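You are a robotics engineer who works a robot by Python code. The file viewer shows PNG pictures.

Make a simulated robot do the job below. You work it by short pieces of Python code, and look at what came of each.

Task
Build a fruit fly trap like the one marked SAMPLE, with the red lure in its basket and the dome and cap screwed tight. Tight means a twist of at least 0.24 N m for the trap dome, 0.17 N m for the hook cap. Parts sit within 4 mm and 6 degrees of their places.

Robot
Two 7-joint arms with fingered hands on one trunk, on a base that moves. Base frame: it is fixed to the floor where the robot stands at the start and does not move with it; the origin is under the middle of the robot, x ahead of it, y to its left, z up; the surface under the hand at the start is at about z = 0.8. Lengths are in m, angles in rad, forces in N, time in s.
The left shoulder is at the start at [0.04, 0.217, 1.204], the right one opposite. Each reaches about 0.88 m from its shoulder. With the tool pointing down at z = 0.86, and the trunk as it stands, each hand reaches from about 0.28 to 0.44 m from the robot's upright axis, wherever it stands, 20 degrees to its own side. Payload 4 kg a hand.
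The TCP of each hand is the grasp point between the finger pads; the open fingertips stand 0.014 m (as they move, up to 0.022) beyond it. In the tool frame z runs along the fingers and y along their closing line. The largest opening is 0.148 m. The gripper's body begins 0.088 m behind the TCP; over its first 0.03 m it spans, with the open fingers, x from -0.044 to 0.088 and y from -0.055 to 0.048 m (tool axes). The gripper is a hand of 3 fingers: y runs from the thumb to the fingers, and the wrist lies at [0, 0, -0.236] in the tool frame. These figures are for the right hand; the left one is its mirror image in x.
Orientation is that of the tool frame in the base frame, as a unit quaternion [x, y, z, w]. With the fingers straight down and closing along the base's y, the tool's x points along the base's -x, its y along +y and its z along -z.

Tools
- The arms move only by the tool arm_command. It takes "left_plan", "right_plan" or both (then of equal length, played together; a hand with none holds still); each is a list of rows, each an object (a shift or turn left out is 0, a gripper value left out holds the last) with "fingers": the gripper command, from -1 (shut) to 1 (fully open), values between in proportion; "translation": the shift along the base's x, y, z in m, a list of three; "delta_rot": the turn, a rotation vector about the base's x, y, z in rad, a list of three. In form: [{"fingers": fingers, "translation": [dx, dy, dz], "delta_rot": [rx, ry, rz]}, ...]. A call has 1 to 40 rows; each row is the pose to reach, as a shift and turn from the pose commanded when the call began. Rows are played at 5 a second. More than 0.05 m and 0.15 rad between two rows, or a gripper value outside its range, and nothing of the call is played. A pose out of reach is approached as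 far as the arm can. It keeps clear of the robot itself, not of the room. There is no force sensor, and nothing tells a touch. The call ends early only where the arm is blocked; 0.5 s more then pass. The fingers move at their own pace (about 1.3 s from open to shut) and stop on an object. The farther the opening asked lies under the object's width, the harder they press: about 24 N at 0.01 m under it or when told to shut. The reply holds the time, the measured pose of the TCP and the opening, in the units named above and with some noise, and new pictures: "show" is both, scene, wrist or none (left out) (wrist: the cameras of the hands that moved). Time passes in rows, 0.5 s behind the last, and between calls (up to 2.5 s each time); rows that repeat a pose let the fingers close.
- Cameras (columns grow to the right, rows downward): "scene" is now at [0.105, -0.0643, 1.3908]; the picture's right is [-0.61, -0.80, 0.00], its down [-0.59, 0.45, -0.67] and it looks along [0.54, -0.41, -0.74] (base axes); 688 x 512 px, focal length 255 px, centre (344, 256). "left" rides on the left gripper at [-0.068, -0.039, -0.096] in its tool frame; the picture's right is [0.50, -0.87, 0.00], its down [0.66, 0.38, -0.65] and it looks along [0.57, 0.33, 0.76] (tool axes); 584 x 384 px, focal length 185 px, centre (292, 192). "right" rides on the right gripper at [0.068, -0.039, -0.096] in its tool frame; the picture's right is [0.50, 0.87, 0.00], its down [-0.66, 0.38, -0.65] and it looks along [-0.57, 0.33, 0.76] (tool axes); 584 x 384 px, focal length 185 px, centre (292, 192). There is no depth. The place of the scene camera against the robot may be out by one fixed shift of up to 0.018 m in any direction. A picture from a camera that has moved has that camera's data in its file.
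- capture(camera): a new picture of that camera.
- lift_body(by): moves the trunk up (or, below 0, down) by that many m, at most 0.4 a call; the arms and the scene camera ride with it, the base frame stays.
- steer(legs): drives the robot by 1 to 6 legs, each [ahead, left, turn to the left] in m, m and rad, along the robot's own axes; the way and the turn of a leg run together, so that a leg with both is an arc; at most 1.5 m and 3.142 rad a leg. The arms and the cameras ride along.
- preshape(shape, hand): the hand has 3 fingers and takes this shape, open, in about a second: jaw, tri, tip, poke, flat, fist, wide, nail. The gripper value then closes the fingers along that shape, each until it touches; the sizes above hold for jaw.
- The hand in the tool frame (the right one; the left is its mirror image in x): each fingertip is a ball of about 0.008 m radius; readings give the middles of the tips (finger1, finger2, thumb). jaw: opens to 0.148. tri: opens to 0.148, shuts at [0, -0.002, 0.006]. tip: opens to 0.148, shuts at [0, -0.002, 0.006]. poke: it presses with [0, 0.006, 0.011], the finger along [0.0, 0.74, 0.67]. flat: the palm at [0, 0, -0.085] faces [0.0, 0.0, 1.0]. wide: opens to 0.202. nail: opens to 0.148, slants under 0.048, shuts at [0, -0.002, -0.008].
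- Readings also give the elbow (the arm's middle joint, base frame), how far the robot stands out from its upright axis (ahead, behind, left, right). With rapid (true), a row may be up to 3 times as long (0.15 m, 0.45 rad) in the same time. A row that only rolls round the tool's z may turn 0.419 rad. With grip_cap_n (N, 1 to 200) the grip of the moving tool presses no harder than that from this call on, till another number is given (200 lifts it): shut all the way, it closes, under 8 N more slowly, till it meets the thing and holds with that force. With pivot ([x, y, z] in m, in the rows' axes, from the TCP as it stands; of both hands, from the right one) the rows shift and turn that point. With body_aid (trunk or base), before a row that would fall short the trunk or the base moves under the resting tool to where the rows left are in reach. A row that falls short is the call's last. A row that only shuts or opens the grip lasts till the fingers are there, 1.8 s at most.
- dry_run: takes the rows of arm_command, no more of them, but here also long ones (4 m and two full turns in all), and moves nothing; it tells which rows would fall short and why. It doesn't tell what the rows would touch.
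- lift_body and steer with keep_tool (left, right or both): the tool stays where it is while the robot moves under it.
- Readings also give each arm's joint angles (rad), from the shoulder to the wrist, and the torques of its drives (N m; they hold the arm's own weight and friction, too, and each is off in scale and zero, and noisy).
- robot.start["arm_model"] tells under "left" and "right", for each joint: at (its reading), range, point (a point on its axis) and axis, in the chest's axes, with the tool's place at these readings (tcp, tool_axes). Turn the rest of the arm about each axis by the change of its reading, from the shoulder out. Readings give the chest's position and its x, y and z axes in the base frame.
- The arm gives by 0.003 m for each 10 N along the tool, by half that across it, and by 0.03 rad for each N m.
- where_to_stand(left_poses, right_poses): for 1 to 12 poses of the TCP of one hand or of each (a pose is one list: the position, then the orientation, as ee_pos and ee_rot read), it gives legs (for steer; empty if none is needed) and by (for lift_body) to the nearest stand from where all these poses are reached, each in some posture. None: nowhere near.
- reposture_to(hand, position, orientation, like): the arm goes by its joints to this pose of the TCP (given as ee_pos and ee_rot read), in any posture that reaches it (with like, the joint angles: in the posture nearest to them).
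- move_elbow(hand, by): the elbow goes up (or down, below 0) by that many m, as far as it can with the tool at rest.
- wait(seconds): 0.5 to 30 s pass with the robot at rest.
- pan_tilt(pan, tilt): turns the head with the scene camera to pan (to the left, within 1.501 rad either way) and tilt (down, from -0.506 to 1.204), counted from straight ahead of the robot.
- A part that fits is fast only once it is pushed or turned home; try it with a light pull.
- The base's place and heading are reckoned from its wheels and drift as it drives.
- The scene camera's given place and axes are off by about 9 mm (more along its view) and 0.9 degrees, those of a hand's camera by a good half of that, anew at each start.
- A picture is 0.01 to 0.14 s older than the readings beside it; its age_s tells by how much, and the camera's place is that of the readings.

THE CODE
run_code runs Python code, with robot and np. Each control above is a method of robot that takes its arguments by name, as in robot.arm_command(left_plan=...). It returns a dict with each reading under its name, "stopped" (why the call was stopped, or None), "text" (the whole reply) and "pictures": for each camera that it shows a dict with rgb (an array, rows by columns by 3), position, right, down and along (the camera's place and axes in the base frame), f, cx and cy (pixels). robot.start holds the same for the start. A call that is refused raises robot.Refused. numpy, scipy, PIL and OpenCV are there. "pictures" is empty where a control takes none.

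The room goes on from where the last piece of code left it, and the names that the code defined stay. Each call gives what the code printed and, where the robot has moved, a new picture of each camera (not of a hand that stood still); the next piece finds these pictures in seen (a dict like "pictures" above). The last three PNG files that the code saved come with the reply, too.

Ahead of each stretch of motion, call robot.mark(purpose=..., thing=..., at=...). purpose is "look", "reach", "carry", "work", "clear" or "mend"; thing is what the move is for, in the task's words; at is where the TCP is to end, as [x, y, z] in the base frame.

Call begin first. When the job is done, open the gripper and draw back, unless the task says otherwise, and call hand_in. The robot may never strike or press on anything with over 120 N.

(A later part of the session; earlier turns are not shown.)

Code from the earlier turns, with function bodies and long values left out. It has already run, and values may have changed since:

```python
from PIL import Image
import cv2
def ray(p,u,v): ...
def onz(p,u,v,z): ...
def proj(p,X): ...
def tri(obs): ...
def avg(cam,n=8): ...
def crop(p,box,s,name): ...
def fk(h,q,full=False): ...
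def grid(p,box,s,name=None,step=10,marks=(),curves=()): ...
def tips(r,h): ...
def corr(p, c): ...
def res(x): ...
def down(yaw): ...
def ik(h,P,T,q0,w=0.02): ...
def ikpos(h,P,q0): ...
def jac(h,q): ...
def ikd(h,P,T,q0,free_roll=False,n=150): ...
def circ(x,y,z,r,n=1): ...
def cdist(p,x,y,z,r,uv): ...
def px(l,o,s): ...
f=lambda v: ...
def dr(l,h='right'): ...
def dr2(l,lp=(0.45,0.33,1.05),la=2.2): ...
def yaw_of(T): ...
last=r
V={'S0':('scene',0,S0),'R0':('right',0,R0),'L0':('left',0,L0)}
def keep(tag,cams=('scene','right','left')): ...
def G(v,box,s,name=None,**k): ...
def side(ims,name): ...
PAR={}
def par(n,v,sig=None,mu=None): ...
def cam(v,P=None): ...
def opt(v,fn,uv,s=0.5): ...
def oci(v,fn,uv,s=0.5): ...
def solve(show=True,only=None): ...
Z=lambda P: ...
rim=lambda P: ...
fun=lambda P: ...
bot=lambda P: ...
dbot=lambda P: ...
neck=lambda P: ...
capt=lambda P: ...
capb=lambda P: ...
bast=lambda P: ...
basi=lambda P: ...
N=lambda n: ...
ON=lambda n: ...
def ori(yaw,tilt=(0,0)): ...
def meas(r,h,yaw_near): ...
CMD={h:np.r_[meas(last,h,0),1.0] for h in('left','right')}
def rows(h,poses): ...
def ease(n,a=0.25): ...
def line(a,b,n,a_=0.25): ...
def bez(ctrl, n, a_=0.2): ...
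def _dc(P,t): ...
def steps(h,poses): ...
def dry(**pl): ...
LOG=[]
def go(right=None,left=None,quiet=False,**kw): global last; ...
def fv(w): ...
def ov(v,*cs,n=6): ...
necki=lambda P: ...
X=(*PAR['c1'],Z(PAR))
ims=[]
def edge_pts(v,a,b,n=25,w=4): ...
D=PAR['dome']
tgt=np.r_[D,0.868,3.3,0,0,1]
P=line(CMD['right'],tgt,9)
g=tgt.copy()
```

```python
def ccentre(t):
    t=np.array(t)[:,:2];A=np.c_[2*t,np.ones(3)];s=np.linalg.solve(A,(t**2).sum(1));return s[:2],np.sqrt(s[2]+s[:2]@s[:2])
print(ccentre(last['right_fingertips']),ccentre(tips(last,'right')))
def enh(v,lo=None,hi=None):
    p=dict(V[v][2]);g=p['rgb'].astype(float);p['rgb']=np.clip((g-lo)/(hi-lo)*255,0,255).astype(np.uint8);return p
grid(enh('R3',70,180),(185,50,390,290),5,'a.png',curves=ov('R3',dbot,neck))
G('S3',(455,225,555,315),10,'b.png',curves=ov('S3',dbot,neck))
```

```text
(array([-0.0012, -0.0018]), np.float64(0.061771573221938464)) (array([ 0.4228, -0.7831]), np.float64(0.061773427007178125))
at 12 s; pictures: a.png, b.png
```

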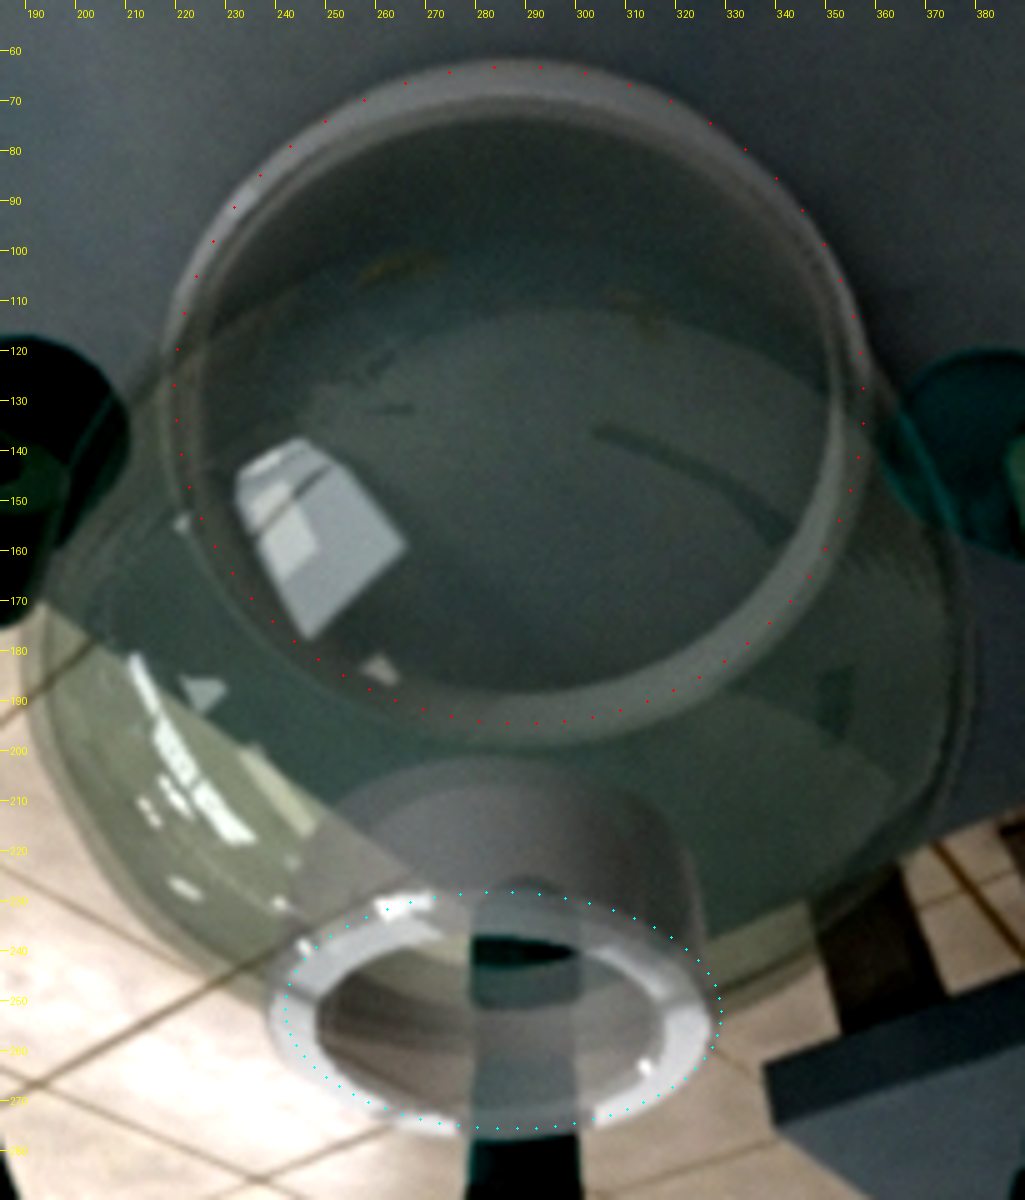

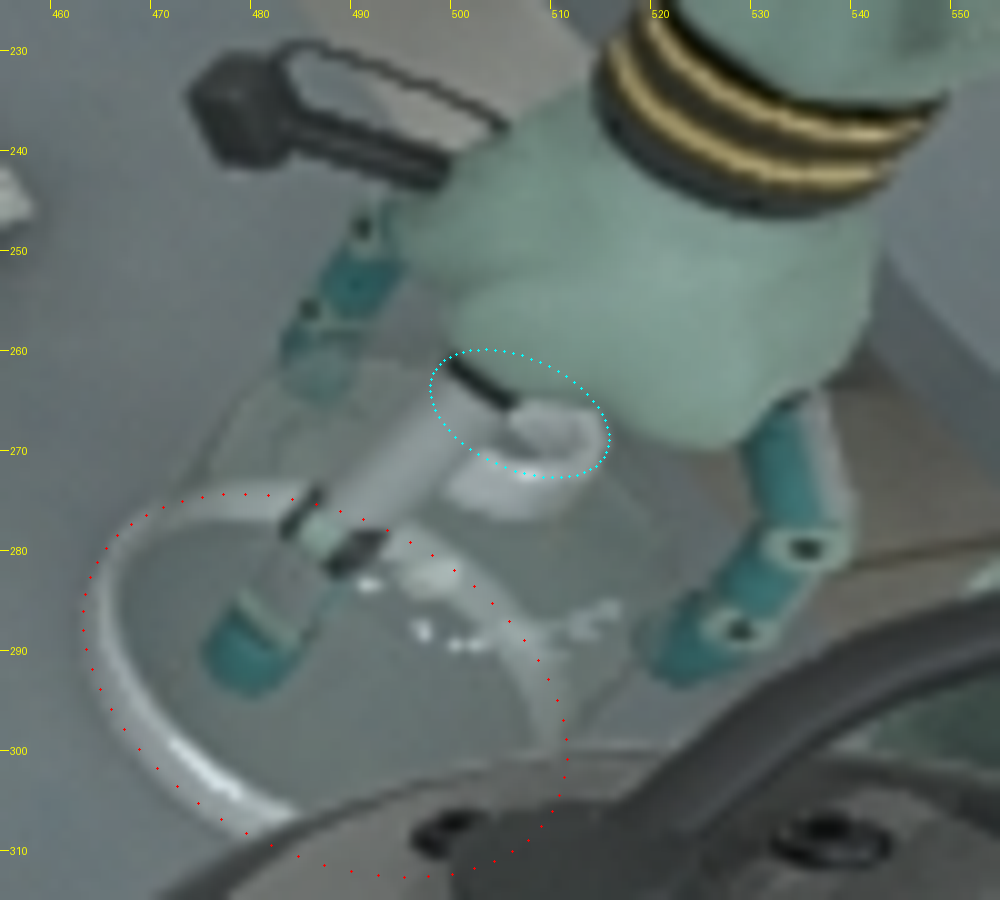

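```python
def off_world(h,yaw,o): return ori(yaw).apply([o[0],o[1],0])[:2]
o=ccentre(last['right_fingertips'])[0]
B=PAR['base'];yw=5.2
e=np.r_[B-off_world('right',yw,o),0.952,yw,0,0,fv(0.095)]
s0=CMD['right'].copy();s0[6]=fv(0.095)
Z4=[0,0,0,0]
P=bez([s0,np.r_[s0[:2],1.07,Z4],np.r_[0.50,-0.72,1.0,Z4],np.r_[0.66,-0.40,1.0,Z4],np.r_[e[:2]+[0,-0.03],1.04,Z4],e],28)
print(np.array(P)[:,:4])
dry(right=P)
```

```text
[[ 0.4235 -0.7858  0.8796  3.3259]
 [ 0.4241 -0.7852  0.8974  3.3655]
 [ 0.4263 -0.783   0.921   3.4187]
 [ 0.4322 -0.7761  0.9495  3.4856]
 [ 0.4447 -0.7595  0.9764  3.5621]
 [ 0.461  -0.7345  0.9929  3.6385]
 [ 0.4775 -0.7058  1.0018  3.7149]
 [ 0.4931 -0.6756  1.0065  3.7914]
 [ 0.5077 -0.6447  1.0091  3.8678]
 [ 0.5212 -0.6132  1.0105  3.9443]
 [ 0.5338 -0.5814  1.0112  4.0207]
 [ 0.5454 -0.5491  1.0115  4.0971]
 [ 0.5561 -0.5165  1.0116  4.1736]
 [ 0.5659 -0.4837  1.0114  4.25  ]
 [ 0.5749 -0.4506  1.0112  4.3264]
 [ 0.583  -0.4173  1.0108  4.4029]
 [ 0.5901 -0.3838  1.0103  4.4793]
 [ 0.5964 -0.3501  1.0096  4.5557]
 [ 0.6018 -0.3162  1.0087  4.6322]
 [ 0.6061 -0.2822  1.0075  4.7086]
 [ 0.6095 -0.2482  1.0057  4.7851]
 [ 0.6118 -0.2141  1.0031  4.8615]
 [ 0.6129 -0.18    0.9993  4.9379]
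 [ 0.6129 -0.1463  0.9934  5.0144]
 [ 0.6118 -0.1175  0.985   5.0812]
 [ 0.6103 -0.0963  0.9743  5.1345]
 [ 0.6093 -0.0834  0.9623  5.1741]
 [ 0.609  -0.078   0.952   5.2   ]]
{'right': array([0.034, 0.076])}
every row is in reach
right fingertips at the last pose, as now bent (base frame): [[0.612, -0.019, 0.946], [0.663, -0.112, 0.946], [0.555, -0.108, 0.944]]
at 12 s; pictures: scene
```

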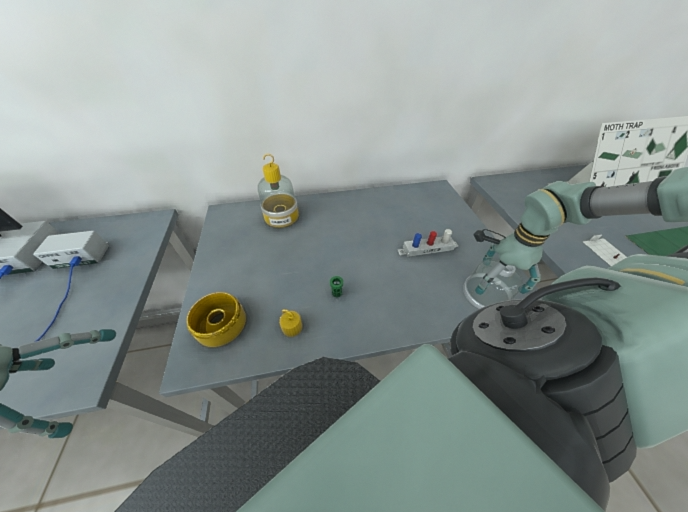

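```python
robot.mark(purpose="carry",thing="trap dome",at=[float(e[0]),float(e[1]),0.925])
r=go(right=P)
keep(4)
print(ccentre(last['right_fingertips']),ccentre(tips(last,'right')),r['chest position'],r['left_ee_pos'])
```

```text
right t 17.8 pose [ 0.6088 -0.0776  0.9519  5.2037  0.      0.    ] err [-0.0002  0.0004 -0.0001  0.0037  0.      0.    ] w 0.1075 
 q [1.501, 0.199, -1.499, 1.464, -2.302, 1.977, -2.751] 
 tq [15.67, 1.71, 6.34, 2.63, -0.13, -0.33, -0.15] 
 tips [[0.0521, 0.0294, 0.0058], [-0.054, 0.0302, 0.0057], [0.0006, -0.0646, 0.0072]] elbow [0.5655, -0.3568, 1.1796]
(array([-0.0012, -0.0025]), np.float64(0.06211628639617528)) (array([ 0.6072, -0.0798]), np.float64(0.06211628639617551)) [0.111, -0.2106, 1.2016] [0.5117, 0.1292, 0.947]
at 18 s; pictures: scene, right
```

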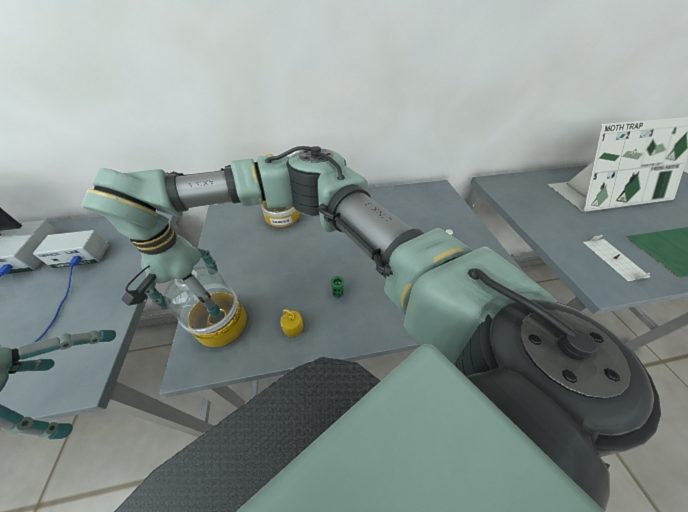

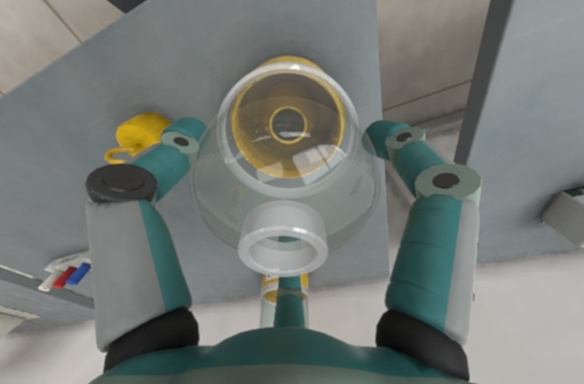

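```python
dc=ccentre(tips(last,'right'))[0];zs=last['right_ee_pos'][2]-0.0702
sk=(*dc,zs,0.0646);nk=(*dc,zs+0.1177,0.0207)
G('R4',(205,45,375,285),5,'a.png',curves=ov('R4',sk,nk,rim,fun,bot))
G('L4',(240,140,340,250),10,'b.png',curves=ov('L4',sk,nk,rim,fun,bot))
G('S4',(160,265,260,355),11,'c.png',curves=ov('S4',sk,nk,rim,fun,bot))
```

```text
at 18 s; pictures: a.png, b.png, c.png
```

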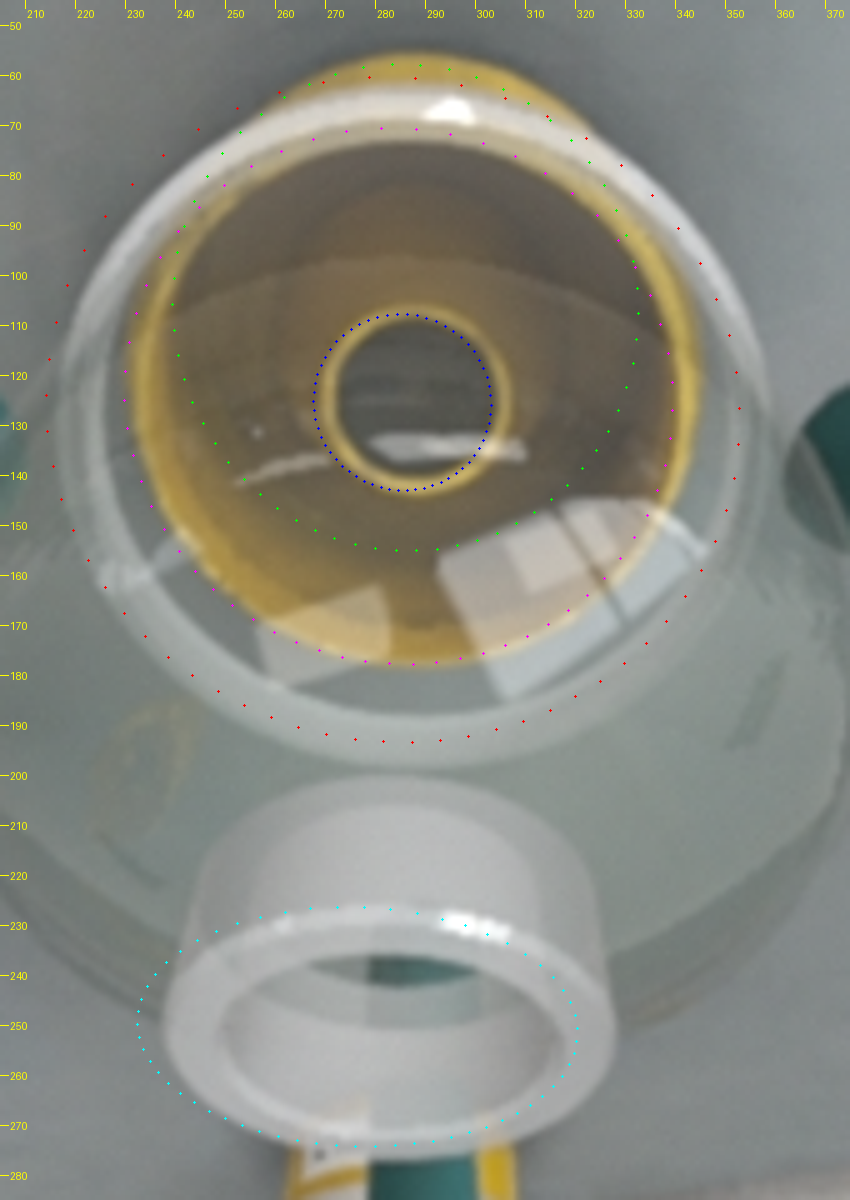

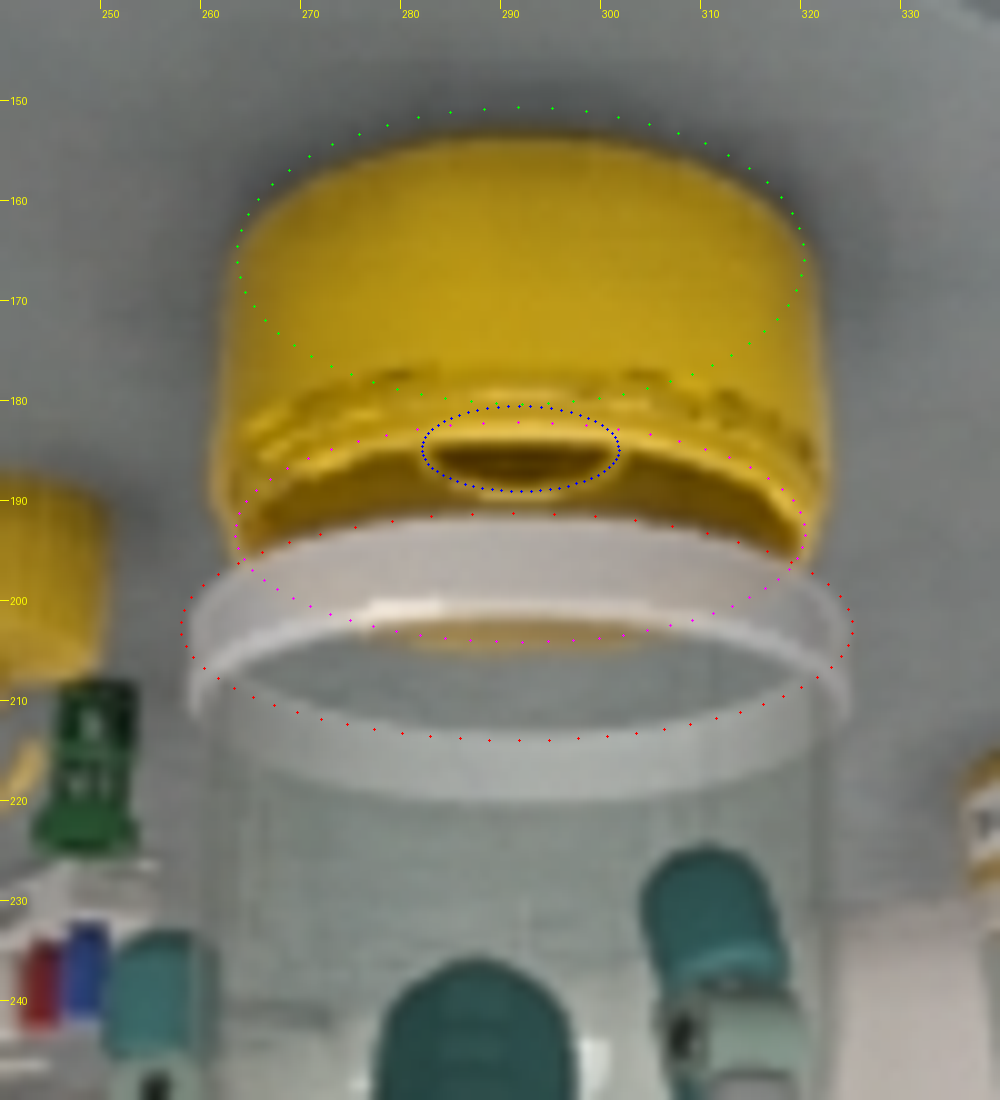

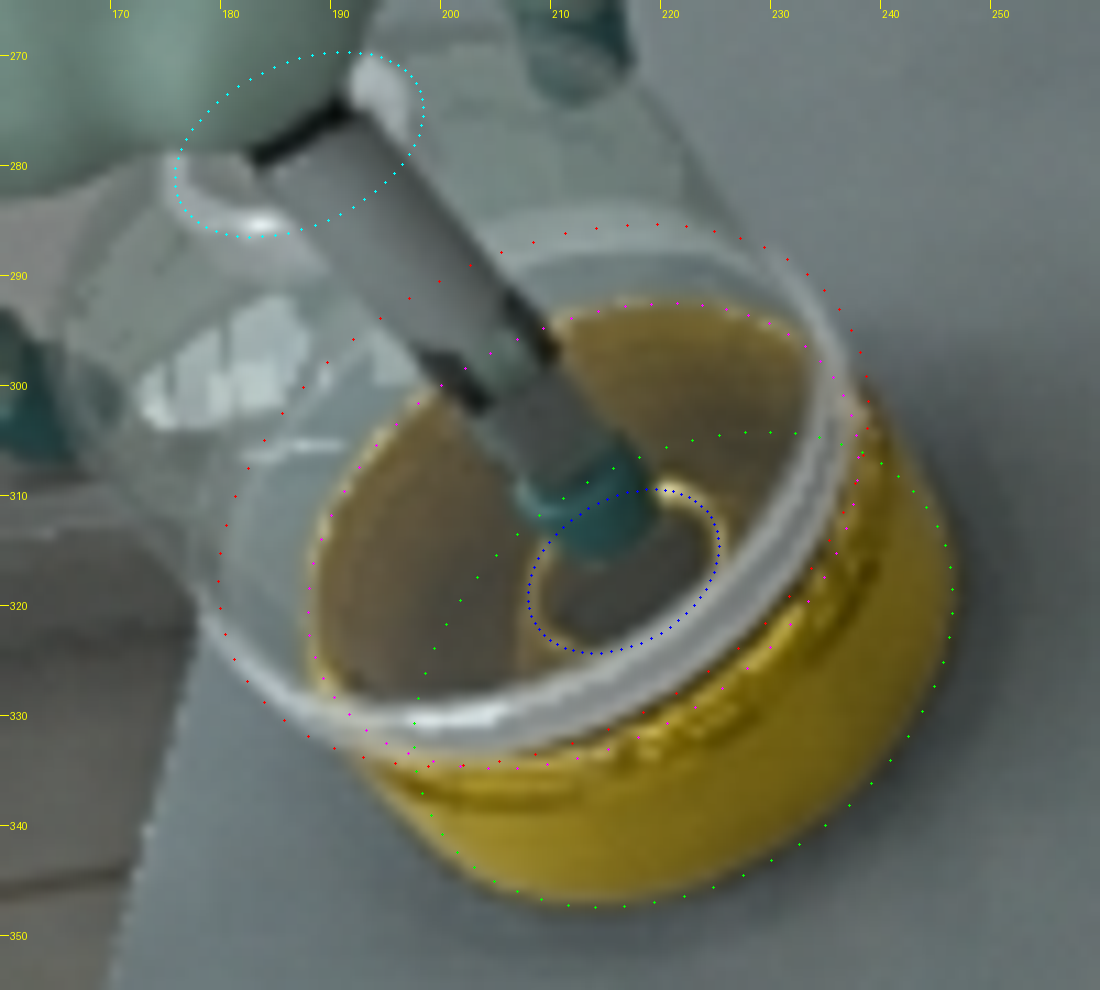

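```python
par('held',[*dc,zs],[.001,.001,.003]);par('skh',0.015,0.005);par('neckin',0.016,0.005)
hsk=lambda P:(*P['held'],P['domer'][0]);hsk2=lambda P:(*P['held'][:2],P['held'][2]+P['skh'][0],P['domer'][0])
hnk=lambda P:(*P['held'][:2],P['held'][2]+P['neck'][0],P['neck'][1]);hni=lambda P:(*P['held'][:2],P['held'][2]+P['neck'][0],P['neckin'][0])
o4=(205,45)
oci('R4',fun,px([(326,398),(350,338),(415,311),(480,338),(505,400),(480,462),(415,490),(352,463)],o4,5),.4)
oci('R4',rim,px([(143,380),(160,490),(215,578),(410,664),(500,650),(678,470),(688,385),(665,285),(150,310)],o4,5),.7)
oci('R4',hsk,px([(78,305),(140,205),(220,138),(410,86),(590,130),(690,215),(750,310)],o4,5),.7)
oci('R4',hnk,px([(164,1015),(190,962),(260,920),(390,905),(520,930),(595,980),(616,1030),(590,1090),(520,1138),(400,1159),(270,1135),(190,1080)],o4,5),.6)
oci('R4',hni,px([(214,1020),(250,978),(380,955),(510,978),(565,1030),(520,1100),(400,1130),(270,1095)],o4,5),.7)
oci('L4',hsk,px([(190,630),(230,575),(330,535),(430,517),(520,514),(620,520),(720,542),(810,585),(848,630)],(240,140),10),.5)
oci('L4',hsk2,px([(190,690),(230,740),(330,778),(520,800),(700,780),(810,740),(850,690)],(240,140),10),.6)
oci('L4',rim,px([(245,520),(300,472),(400,442),(520,433),(640,445),(740,478),(800,530)],(240,140),10),.6)
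oci('S4',hsk,px([(240,660),(320,725),(440,752),(560,735),(700,660),(800,550),(848,440)],(160,265),11),.6)
oci('S4',rim,px([(315,580),(340,495),(420,412),(580,315),(680,302),(780,322)],(160,265),11),.6)
oci('S4',bot,px([(450,860),(520,895),(610,907),(730,878),(850,795),(930,690),(957,590)],(160,265),11),.7)
solve()
print('base-held',PAR['base']-PAR['held'][:2],'held-tips',PAR['held'][:2]-dc)
G('R4',(205,45,375,285),5,'a.png',curves=ov('R4',hsk,hnk,rim,fun,bot))
```

```text
scene [-0.0131  0.0077  0.0063  0.013  -0.0039 -0.0231] +- [0.0023 0.0024 0.0012 0.0019 0.0016 0.0012]
right [ 0.0026 -0.0001 -0.0028  0.0015 -0.0024  0.0005] +- [0.0019 0.0018 0.0017 0.0006 0.0009 0.001 ]
left [-0.0069 -0.0029 -0.006   0.0048  0.0001  0.0002] +- [0.0022 0.0024 0.0022 0.001  0.0012 0.0011]
drift [-0.0013  0.0044  0.0037] +- [0.0007 0.001  0.0014]
zt [0.7989] +- [0.0012]
base [ 0.6084 -0.0795] +- [0.0004 0.0004]
rim [0.0623 0.0563] +- [0.0005 0.0002]
fun [0.0408 0.0202] +- [0.0007 0.0001]
baser [0.0603] +- [0.0004]
dome [ 0.4235 -0.7846] +- [0.0005 0.0005]
domer [0.0637] +- [0.0003]
neck [0.1182 0.021 ] +- [0.0006 0.0001]
cap [ 0.532  -0.2459] +- [0.0005 0.0005]
capd [0.0422 0.0249] +- [0.0008 0.0002]
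bas [ 0.5838 -0.3898] +- [0.0006 0.0006]
basd [0.0545 0.019  0.0116] +- [0.0009 0.0002 0.0002]
red [ 0.6337 -0.7318  0.8648] +- [0.0011 0.001  0.0022]
blue [ 0.6439 -0.683   0.8651] +- [0.0011 0.0009 0.0021]
white [ 0.6238 -0.7803  0.866 ] +- [0.0013 0.0013 0.0021]
tab [ 0.6516 -0.6427  0.8004] +- [0.0013 0.0009 0.0023]
shook [ 0.9746 -0.3237  0.9999] +- [0.0019 0.001  0.0017]
c1 [0.4906 0.0614] +- [0.0006 0.0006]
c3 [ 0.9462 -1.046 ] +- [0.0031 0.0025]
held [ 0.6078 -0.0787  0.8818] +- [0.0005 0.0004 0.0012]
skh [0.0123] +- [0.0008]
neckin [0.016] +- [0.0002]
cost 158.15356083098717 511
bad [(4, 'R0', array([-1.6, -2.1, -1. , -1.1, -0.9])), (24, 'L0', array([-0.4,  1.1])), (76, 'L2', array([-0.1,  1.4])), (80, 'R4', array([ 1.2, -0.3, -1.1, -1.6, -0.3,  0.3,  2.1]))]
base-held [ 0.0005 -0.0008] held-tips [0.0007 0.0011]
at 18 s; pictures: a.png
```

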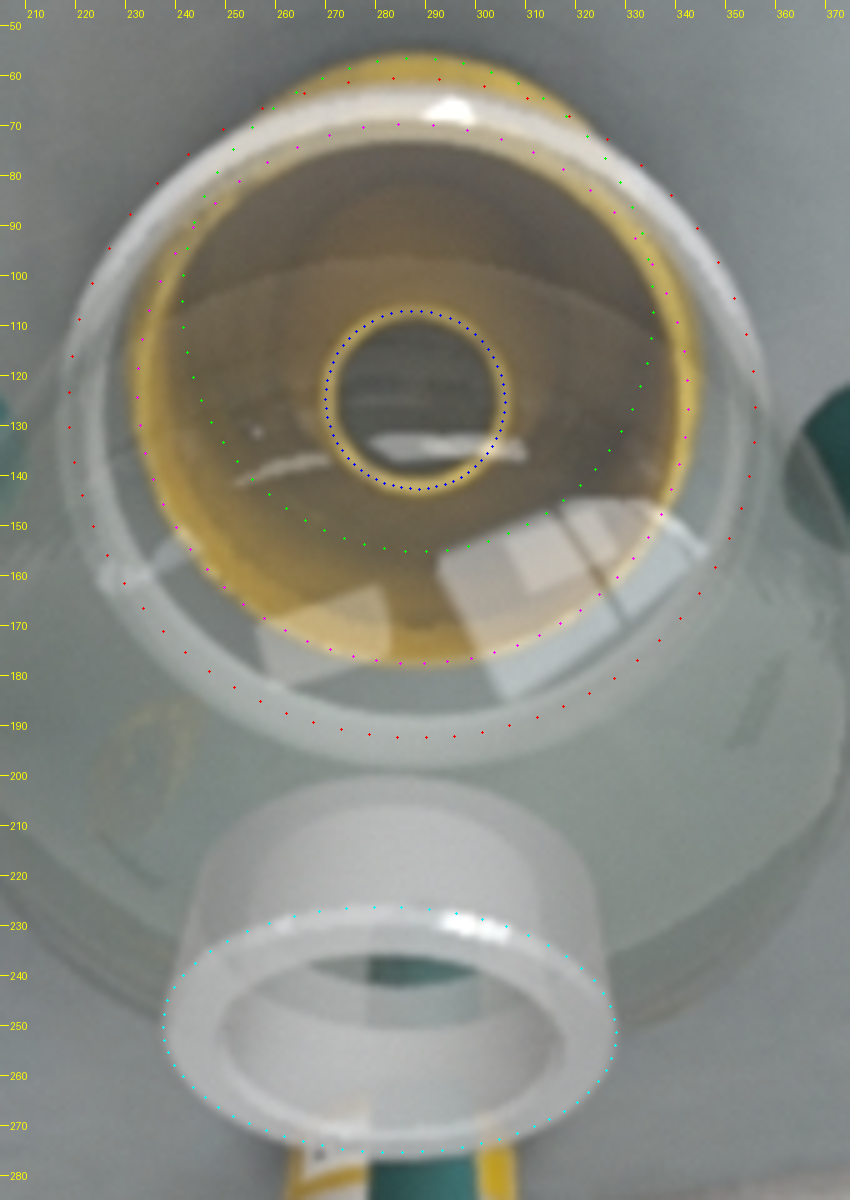

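```python
free_tq=np.array(last['right_joint torques'])
e=CMD['right'].copy();e[:2]+=[0.0003,-0.0004];e[2]=0.924
P=line(CMD['right'],e,6)
for p in P:p[:2]=e[:2]
robot.mark(purpose="carry",thing="trap dome",at=list(e[:3]))
r=go(right=P)
keep(5)
print(np.array(last['right_joint torques'])-free_tq,ccentre(tips(last,'right')))
sx=PAR['shook'][:2]
G('L5',(250,140,380,290),8,'a.png',curves=ov('L5',(*PAR['base'],Z(PAR)+0.05,0.0637),(*sx,Z(PAR)+0.05,0.0637),(*sx,Z(PAR)+0.0623,0.0637),(*sx,Z(PAR),0.06),(*sx,Z(PAR)+0.158,0.025),(*sx,Z(PAR)+0.201,0.025),n=10))
```

```text
right t 19.2 pose [ 0.6119 -0.0773  0.9264  5.2037  0.0017 -0.001 ] err [ 0.0026  0.0011  0.0024  0.0037  0.0017 -0.001 ] w 0.1075 
 q [1.468, 0.201, -1.538, 1.456, -2.295, 1.906, -2.723] 
 tq [14.29, 1.49, 5.26, 2.14, 0.07, -0.29, -0.31] 
 tips [[0.0521, 0.0294, 0.0058], [-0.054, 0.0302, 0.0057], [0.0006, -0.0646, 0.0072]] elbow [0.5601, -0.356, 1.167]
[-1.38 -0.22 -1.08 -0.49  0.2   0.04 -0.16] (array([ 0.6103, -0.0795]), np.float64(0.06211541664539464))
at 19 s; pictures: scene, right, a.png
```

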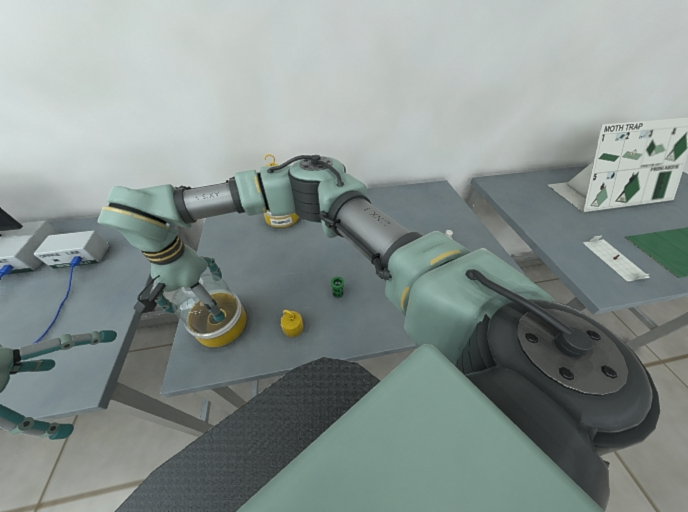

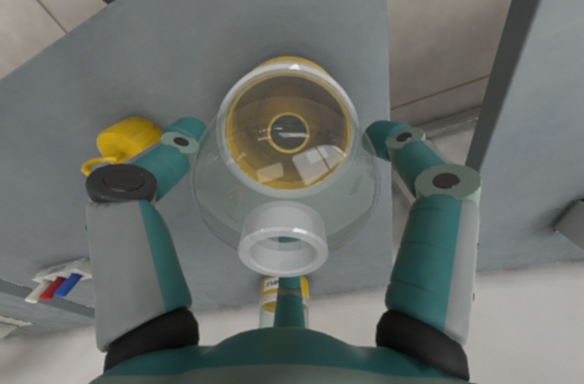

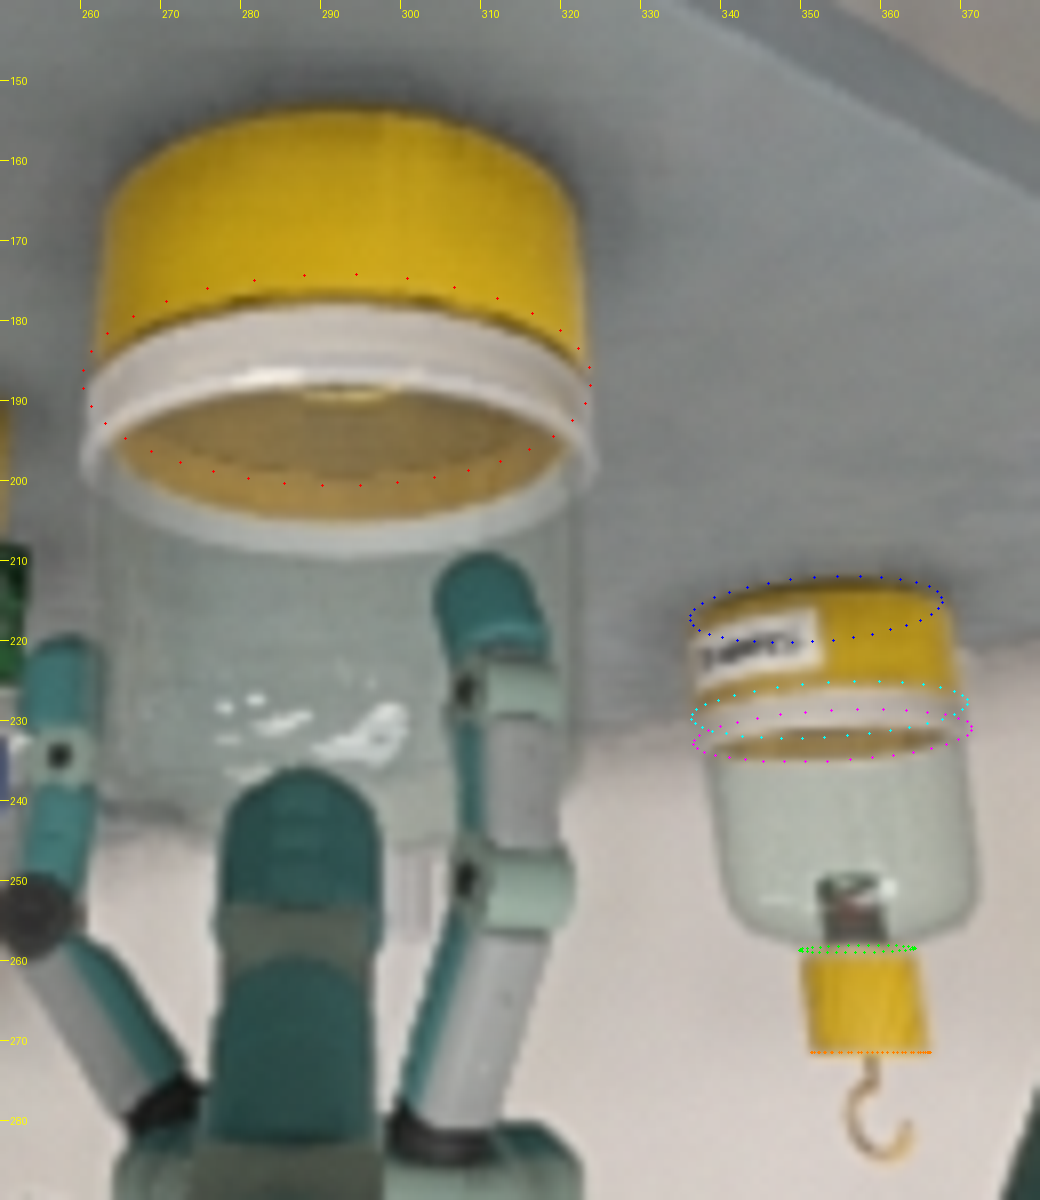

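```python
o=np.array([-0.0009,-0.0018])
AX=CMD['right'][:2]+off_world('right',CMD['right'][3],o);print(AX)
def screw(yaw1,z1,n,o,AX,nz=3):
    c=CMD['right'];P=[]
    for i,s in enumerate(ease(n,0.1)):
        y=c[3]+(yaw1-c[3])*s;p=c.copy();p[3]=y;p[:2]=AX-off_world('right',y,o);p[2]=c[2]+(z1-c[2])*min(1,(i+1)/nz);P.append(p)
    return P
P=screw(2.1,0.919,23,o,AX,nz=8);print(steps('right',P))
robot.mark(purpose="work",thing="trap dome",at=[float(AX[0]),float(AX[1]),0.921])
r=go(right=P)
keep(6)
print(np.array(last['right_joint torques'])-free_tq,ccentre(tips(last,'right')))
side([G(v,(250,140,335,225),8,curves=ov(v,(*PAR['base'],Z(PAR)+0.0525,0.0637),n=10)) for v in('L5','L6')],'a.png')
```

```text
[ 0.6081 -0.0801]
(np.float64(0.0006876345799037582), 0.1426000000000008)
right t 24.1 pose [ 0.6076 -0.0803  0.9231  2.106   0.0025 -0.0037] err [ 0.0006  0.0015  0.0041  0.006   0.0025 -0.0037] w 0.107 
 q [1.361, 0.197, -1.381, 1.47, -2.508, 2.087, 0.262] 
 tq [13.41, 1.08, 4.25, 2.15, -0.54, 0.01, -0.06] 
 tips [[0.053, 0.0279, 0.0063], [-0.054, 0.0302, 0.0057], [0.0006, -0.0646, 0.0072]] elbow [0.5556, -0.3581, 1.133]
[-2.26 -0.63 -2.09 -0.48 -0.41  0.34  0.09] (array([ 0.6092, -0.078 ]), np.float64(0.06212619945467036))
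at 24 s; pictures: scene, right, a.png
```

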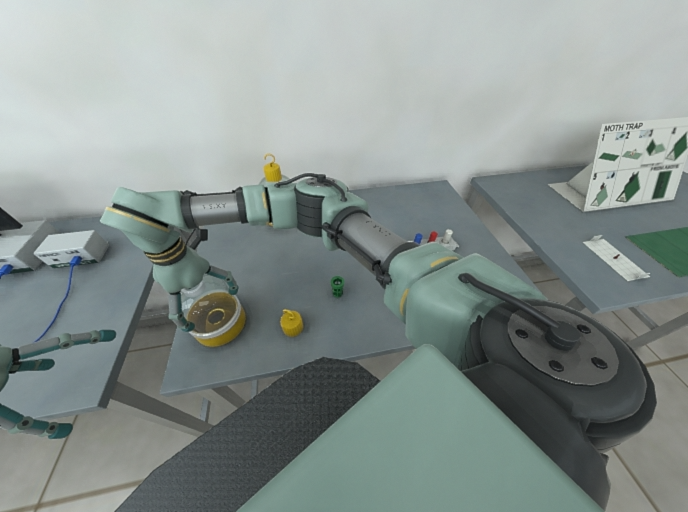

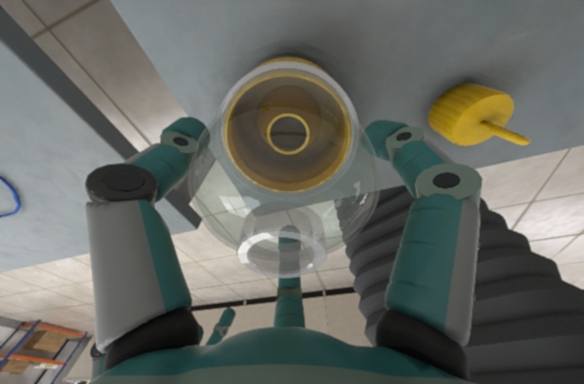

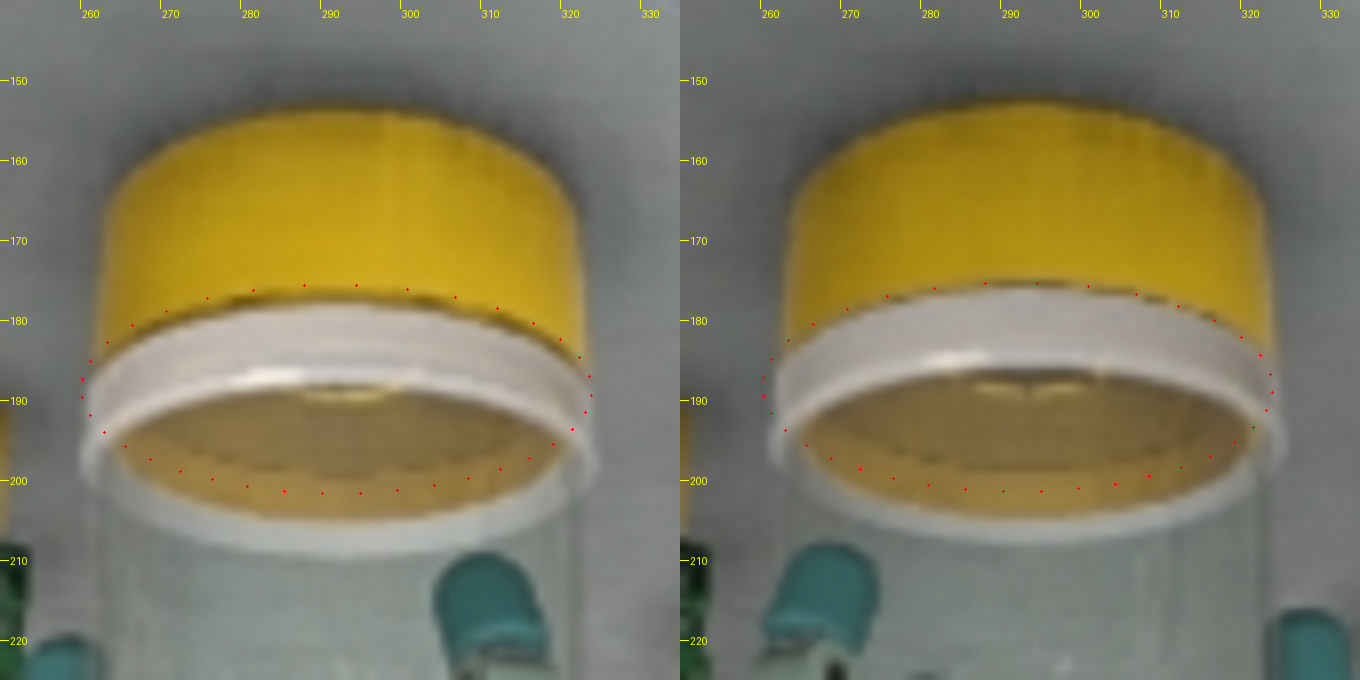

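```python
P=screw(-0.3,0.914,19,o,AX,nz=6);print(steps('right',P))
r=go(right=P)
keep(7)
print(np.array(last['right_joint torques'])-free_tq,ccentre(tips(last,'right')),last['chest position'],last['chest axes'])
side([G(v,(250,140,335,225),8,curves=ov(v,(*PAR['base'],Z(PAR)+0.0525,0.0637),n=10)) for v in('L6','L7')],'a.png')
```

```text
(np.float64(0.0008752876078130396), 0.13313868613138724)
right t 28.3 pose [ 0.61   -0.0747  0.9199 -0.2889  0.0056 -0.0028] err [ 0.0022  0.0034  0.0059  0.0111  0.0056 -0.0028] w 0.1064 
 q [1.342, 0.185, -1.358, 1.45, -2.539, 2.1, 2.635] 
 tq [11.95, 0.96, 2.94, 1.96, -0.27, 0.03, 0.02] 
 tips [[0.053, 0.0279, 0.0063], [-0.054, 0.0302, 0.0057], [0.0001, -0.0643, 0.007]] elbow [0.5561, -0.3553, 1.1286]
[-3.72 -0.75 -3.4  -0.67 -0.14  0.36  0.17] (array([ 0.6105, -0.0772]), np.float64(0.06201668726961378)) [0.1089, -0.2092, 1.2034] [[0.9638, 0.2667, -0.0036], [-0.2667, 0.9638, -0.0014], [0.0031, 0.0023, 1.0]]
at 28 s; pictures: scene, right, a.png
```

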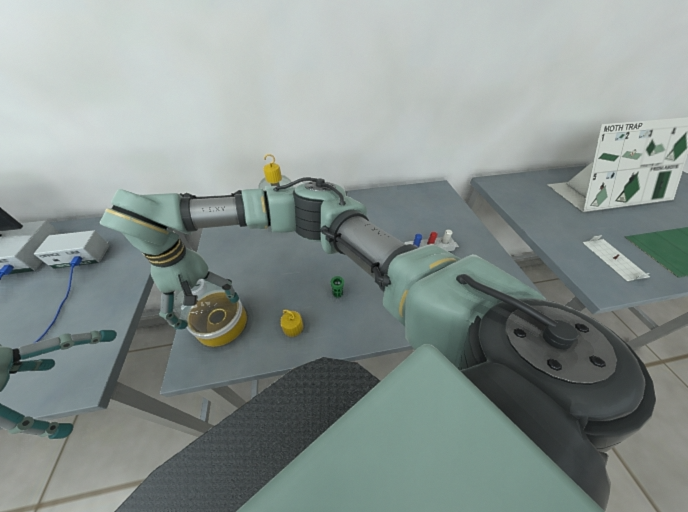

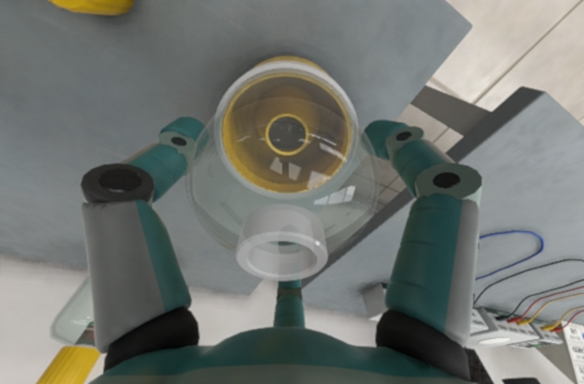

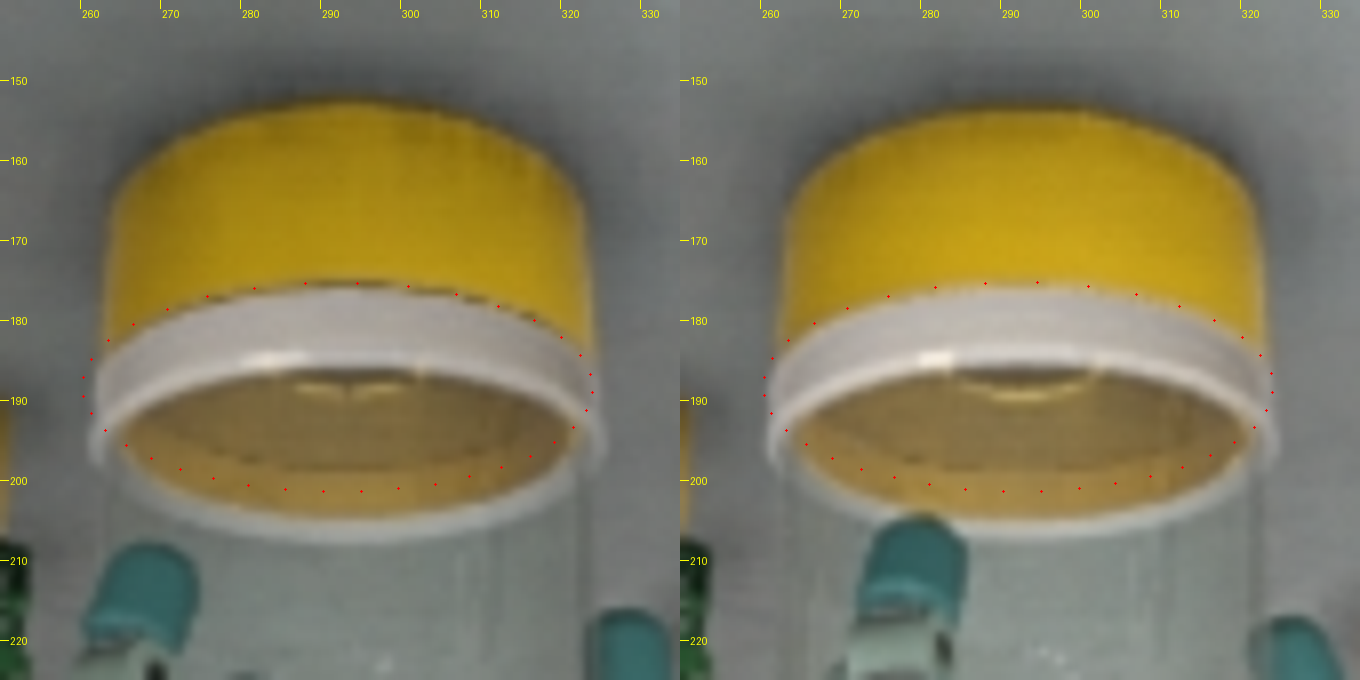

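```python
def unwrap(v,c,r,z0,z1,a0,a1,na=700,nz=100):
    a=np.linspace(a0,a1,na);z=np.linspace(z1,z0,nz);A,Zz=np.meshgrid(a,z)
    uv=proj(cam(v),np.stack([c[0]+r*np.cos(A),c[1]+r*np.sin(A),Zz],-1))-.5
    return cv2.remap(V[v][2]['rgb'].astype(np.float32),uv[...,0].astype(np.float32),uv[...,1].astype(np.float32),cv2.INTER_CUBIC)
out=[]
for v in('L2','L4','L5','L6','L7'):
    u=unwrap(v,PAR['base'],0.061,0.803,0.848,np.radians(114-75),np.radians(114+75))[...,:2].sum(-1)
    u=u/cv2.GaussianBlur(u,(0,0),30);out.append(np.clip(128+(u-1)*2500,0,255));out.append(np.zeros((5,700)))
out2=[]
for v in('S2','S4','S5','S6','S7'):
    u=unwrap(v,PAR['base'],0.061,0.803,0.848,np.radians(204-75),np.radians(204+75))[...,:2].sum(-1)
    u=u/cv2.GaussianBlur(u,(0,0),30);out2.append(np.clip(128+(u-1)*2500,0,255));out2.append(np.zeros((5,700)))
Image.fromarray(np.hstack([np.vstack(out),np.vstack(out2)]).astype(np.uint8)).save('a.png')
side([grid(enh(v,30,200),(215,50,365,200),4) for v in('R5','R6','R7')],'b.png')
for c,l in LOG:print(l['time'],l['right_joint torques'],l['chest position'],l['chest axes'][2])
```

```text
7.6 [-1.45, 16.12, 5.08, 1.2, 0.04, -0.14, -0.16] [0.1084, -0.2138, 1.2022] [0.0024, -0.0001, 1.0]
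9.9 [-1.0, 16.84, 4.52, 1.22, 0.04, -0.43, -0.27] [0.1088, -0.2139, 1.2019] [0.0027, -0.0003, 1.0]
11.5 [-0.9, 15.31, 4.39, 1.16, -0.23, -0.3, -0.15] [0.1087, -0.2137, 1.2019] [0.0026, -0.0001, 1.0]
17.8 [15.67, 1.71, 6.34, 2.63, -0.13, -0.33, -0.15] [0.111, -0.2106, 1.2016] [0.0043, 0.0026, 1.0]
19.2 [14.29, 1.49, 5.26, 2.14, 0.07, -0.29, -0.31] [0.1107, -0.2092, 1.2044] [0.0043, 0.0026, 1.0]
24.1 [13.41, 1.08, 4.25, 2.15, -0.54, 0.01, -0.06] [0.1106, -0.2104, 1.2016] [0.0034, 0.0025, 1.0]
28.3 [11.95, 0.96, 2.94, 1.96, -0.27, 0.03, 0.02] [0.1089, -0.2092, 1.2034] [0.0031, 0.0023, 1.0]
at 28 s; pictures: a.png, b.png
```

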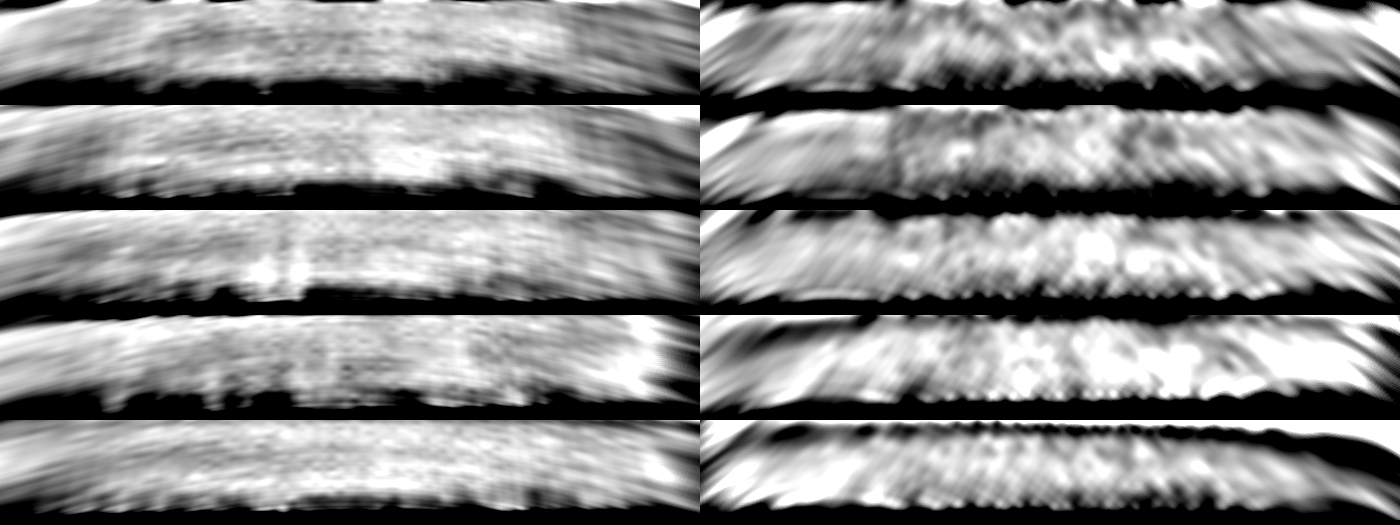

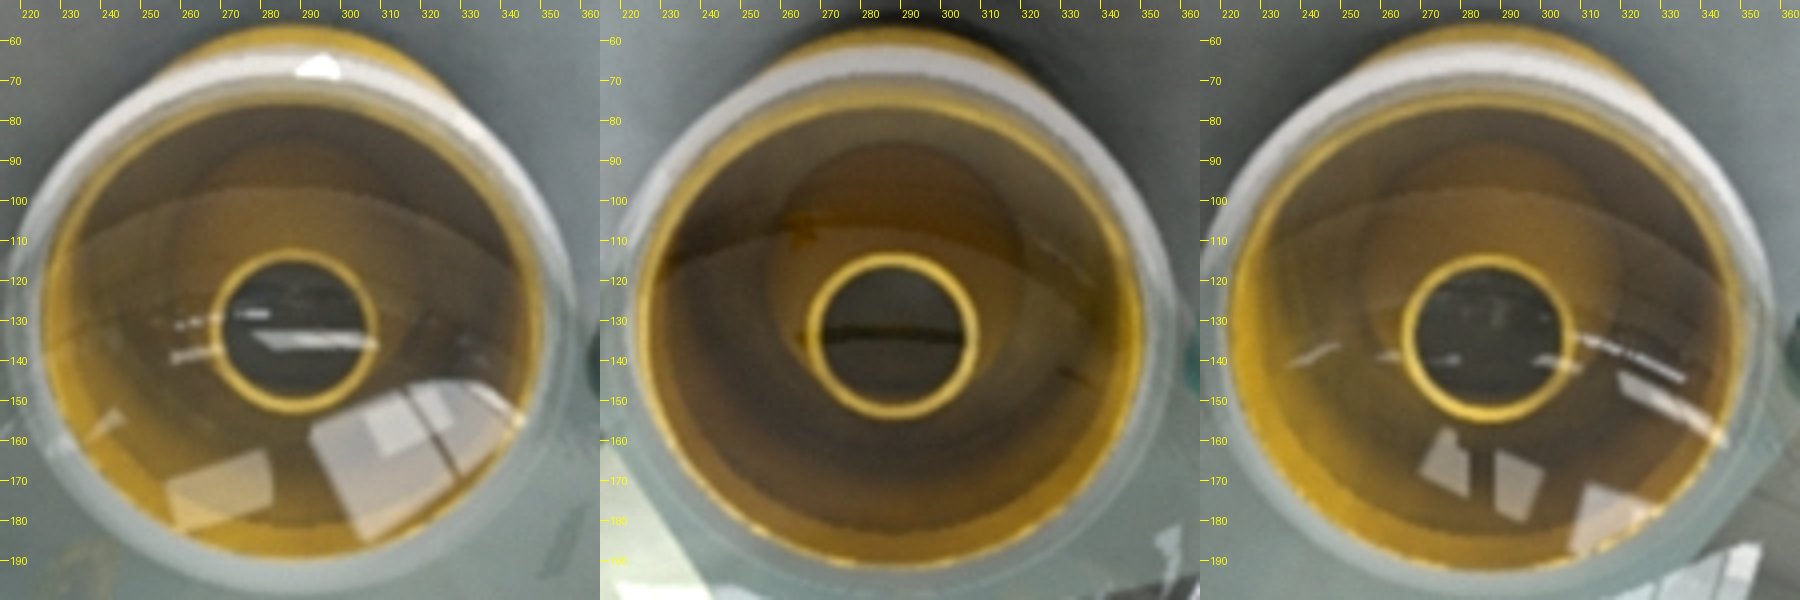

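```python
def sense(n=4,h='right'):
    global last
    T=[];M=[]
    for i in range(n):
        r=robot.wait(seconds=0.5);T.append(r[h+'_joint torques']);M.append(meas(r,h,CMD[h][3])-CMD[h][:6])
    last=r;T=np.array(T);print(T,'\nmean',T.mean(0),'sd',T.std(0,ddof=1),'\nerr',np.array(M),r['time'],r[h+'_joint angles'],r[h+'_fingertips']);return T.mean(0)
T1=sense(4)
q=np.array(last['right_joint angles']);J=jac('right',q)[2];print(J)
```

```text
[[11.43  1.65  3.01  2.01 -0.26 -0.12 -0.03]
 [11.85  1.27  2.89  2.38 -0.21 -0.04 -0.12]
 [11.75  1.39  3.28  2.19 -0.18 -0.07  0.01]
 [11.23  1.55  3.    2.26 -0.24 -0.1  -0.02]] 
mean [11.565   1.465   3.045   2.21   -0.2225 -0.0825 -0.04  ] sd [0.2863 0.1684 0.1658 0.1547 0.035  0.035  0.056 ] 
err [[ 0.0022  0.0034  0.0059  0.0111  0.0056 -0.0028]
 [ 0.0022  0.0035  0.0058  0.0111  0.0054 -0.0048]
 [ 0.0022  0.0035  0.0059  0.0111  0.0054 -0.0048]
 [ 0.0022  0.0035  0.0059  0.0111  0.0054 -0.0048]] 30.4 [1.342, 0.185, -1.358, 1.45, -2.539, 2.1, 2.635] [[0.053, 0.0279, 0.0063], [-0.0533, 0.0285, 0.0059], [0.0002, -0.0662, 0.0056]]
[[ 0.2796  0.2076  0.0982 -0.1991 -0.2198 -0.1785  0.    ]
 [ 0.0012 -0.531   0.1632  0.1562  0.0796 -0.099  -0.0001]
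 [ 0.4805 -0.0462  0.292   0.0706 -0.0023 -0.0025  0.    ]
 [ 0.     -0.2231  0.9581  0.1803  0.3363 -0.4141  0.0114]
 [-1.     -0.0025 -0.1846 -0.2051  0.9319  0.7592  0.0037]
 [ 0.0025 -0.9748 -0.2189  0.962   0.1357 -0.5021 -0.9999]]
at 30 s; pictures: scene
```

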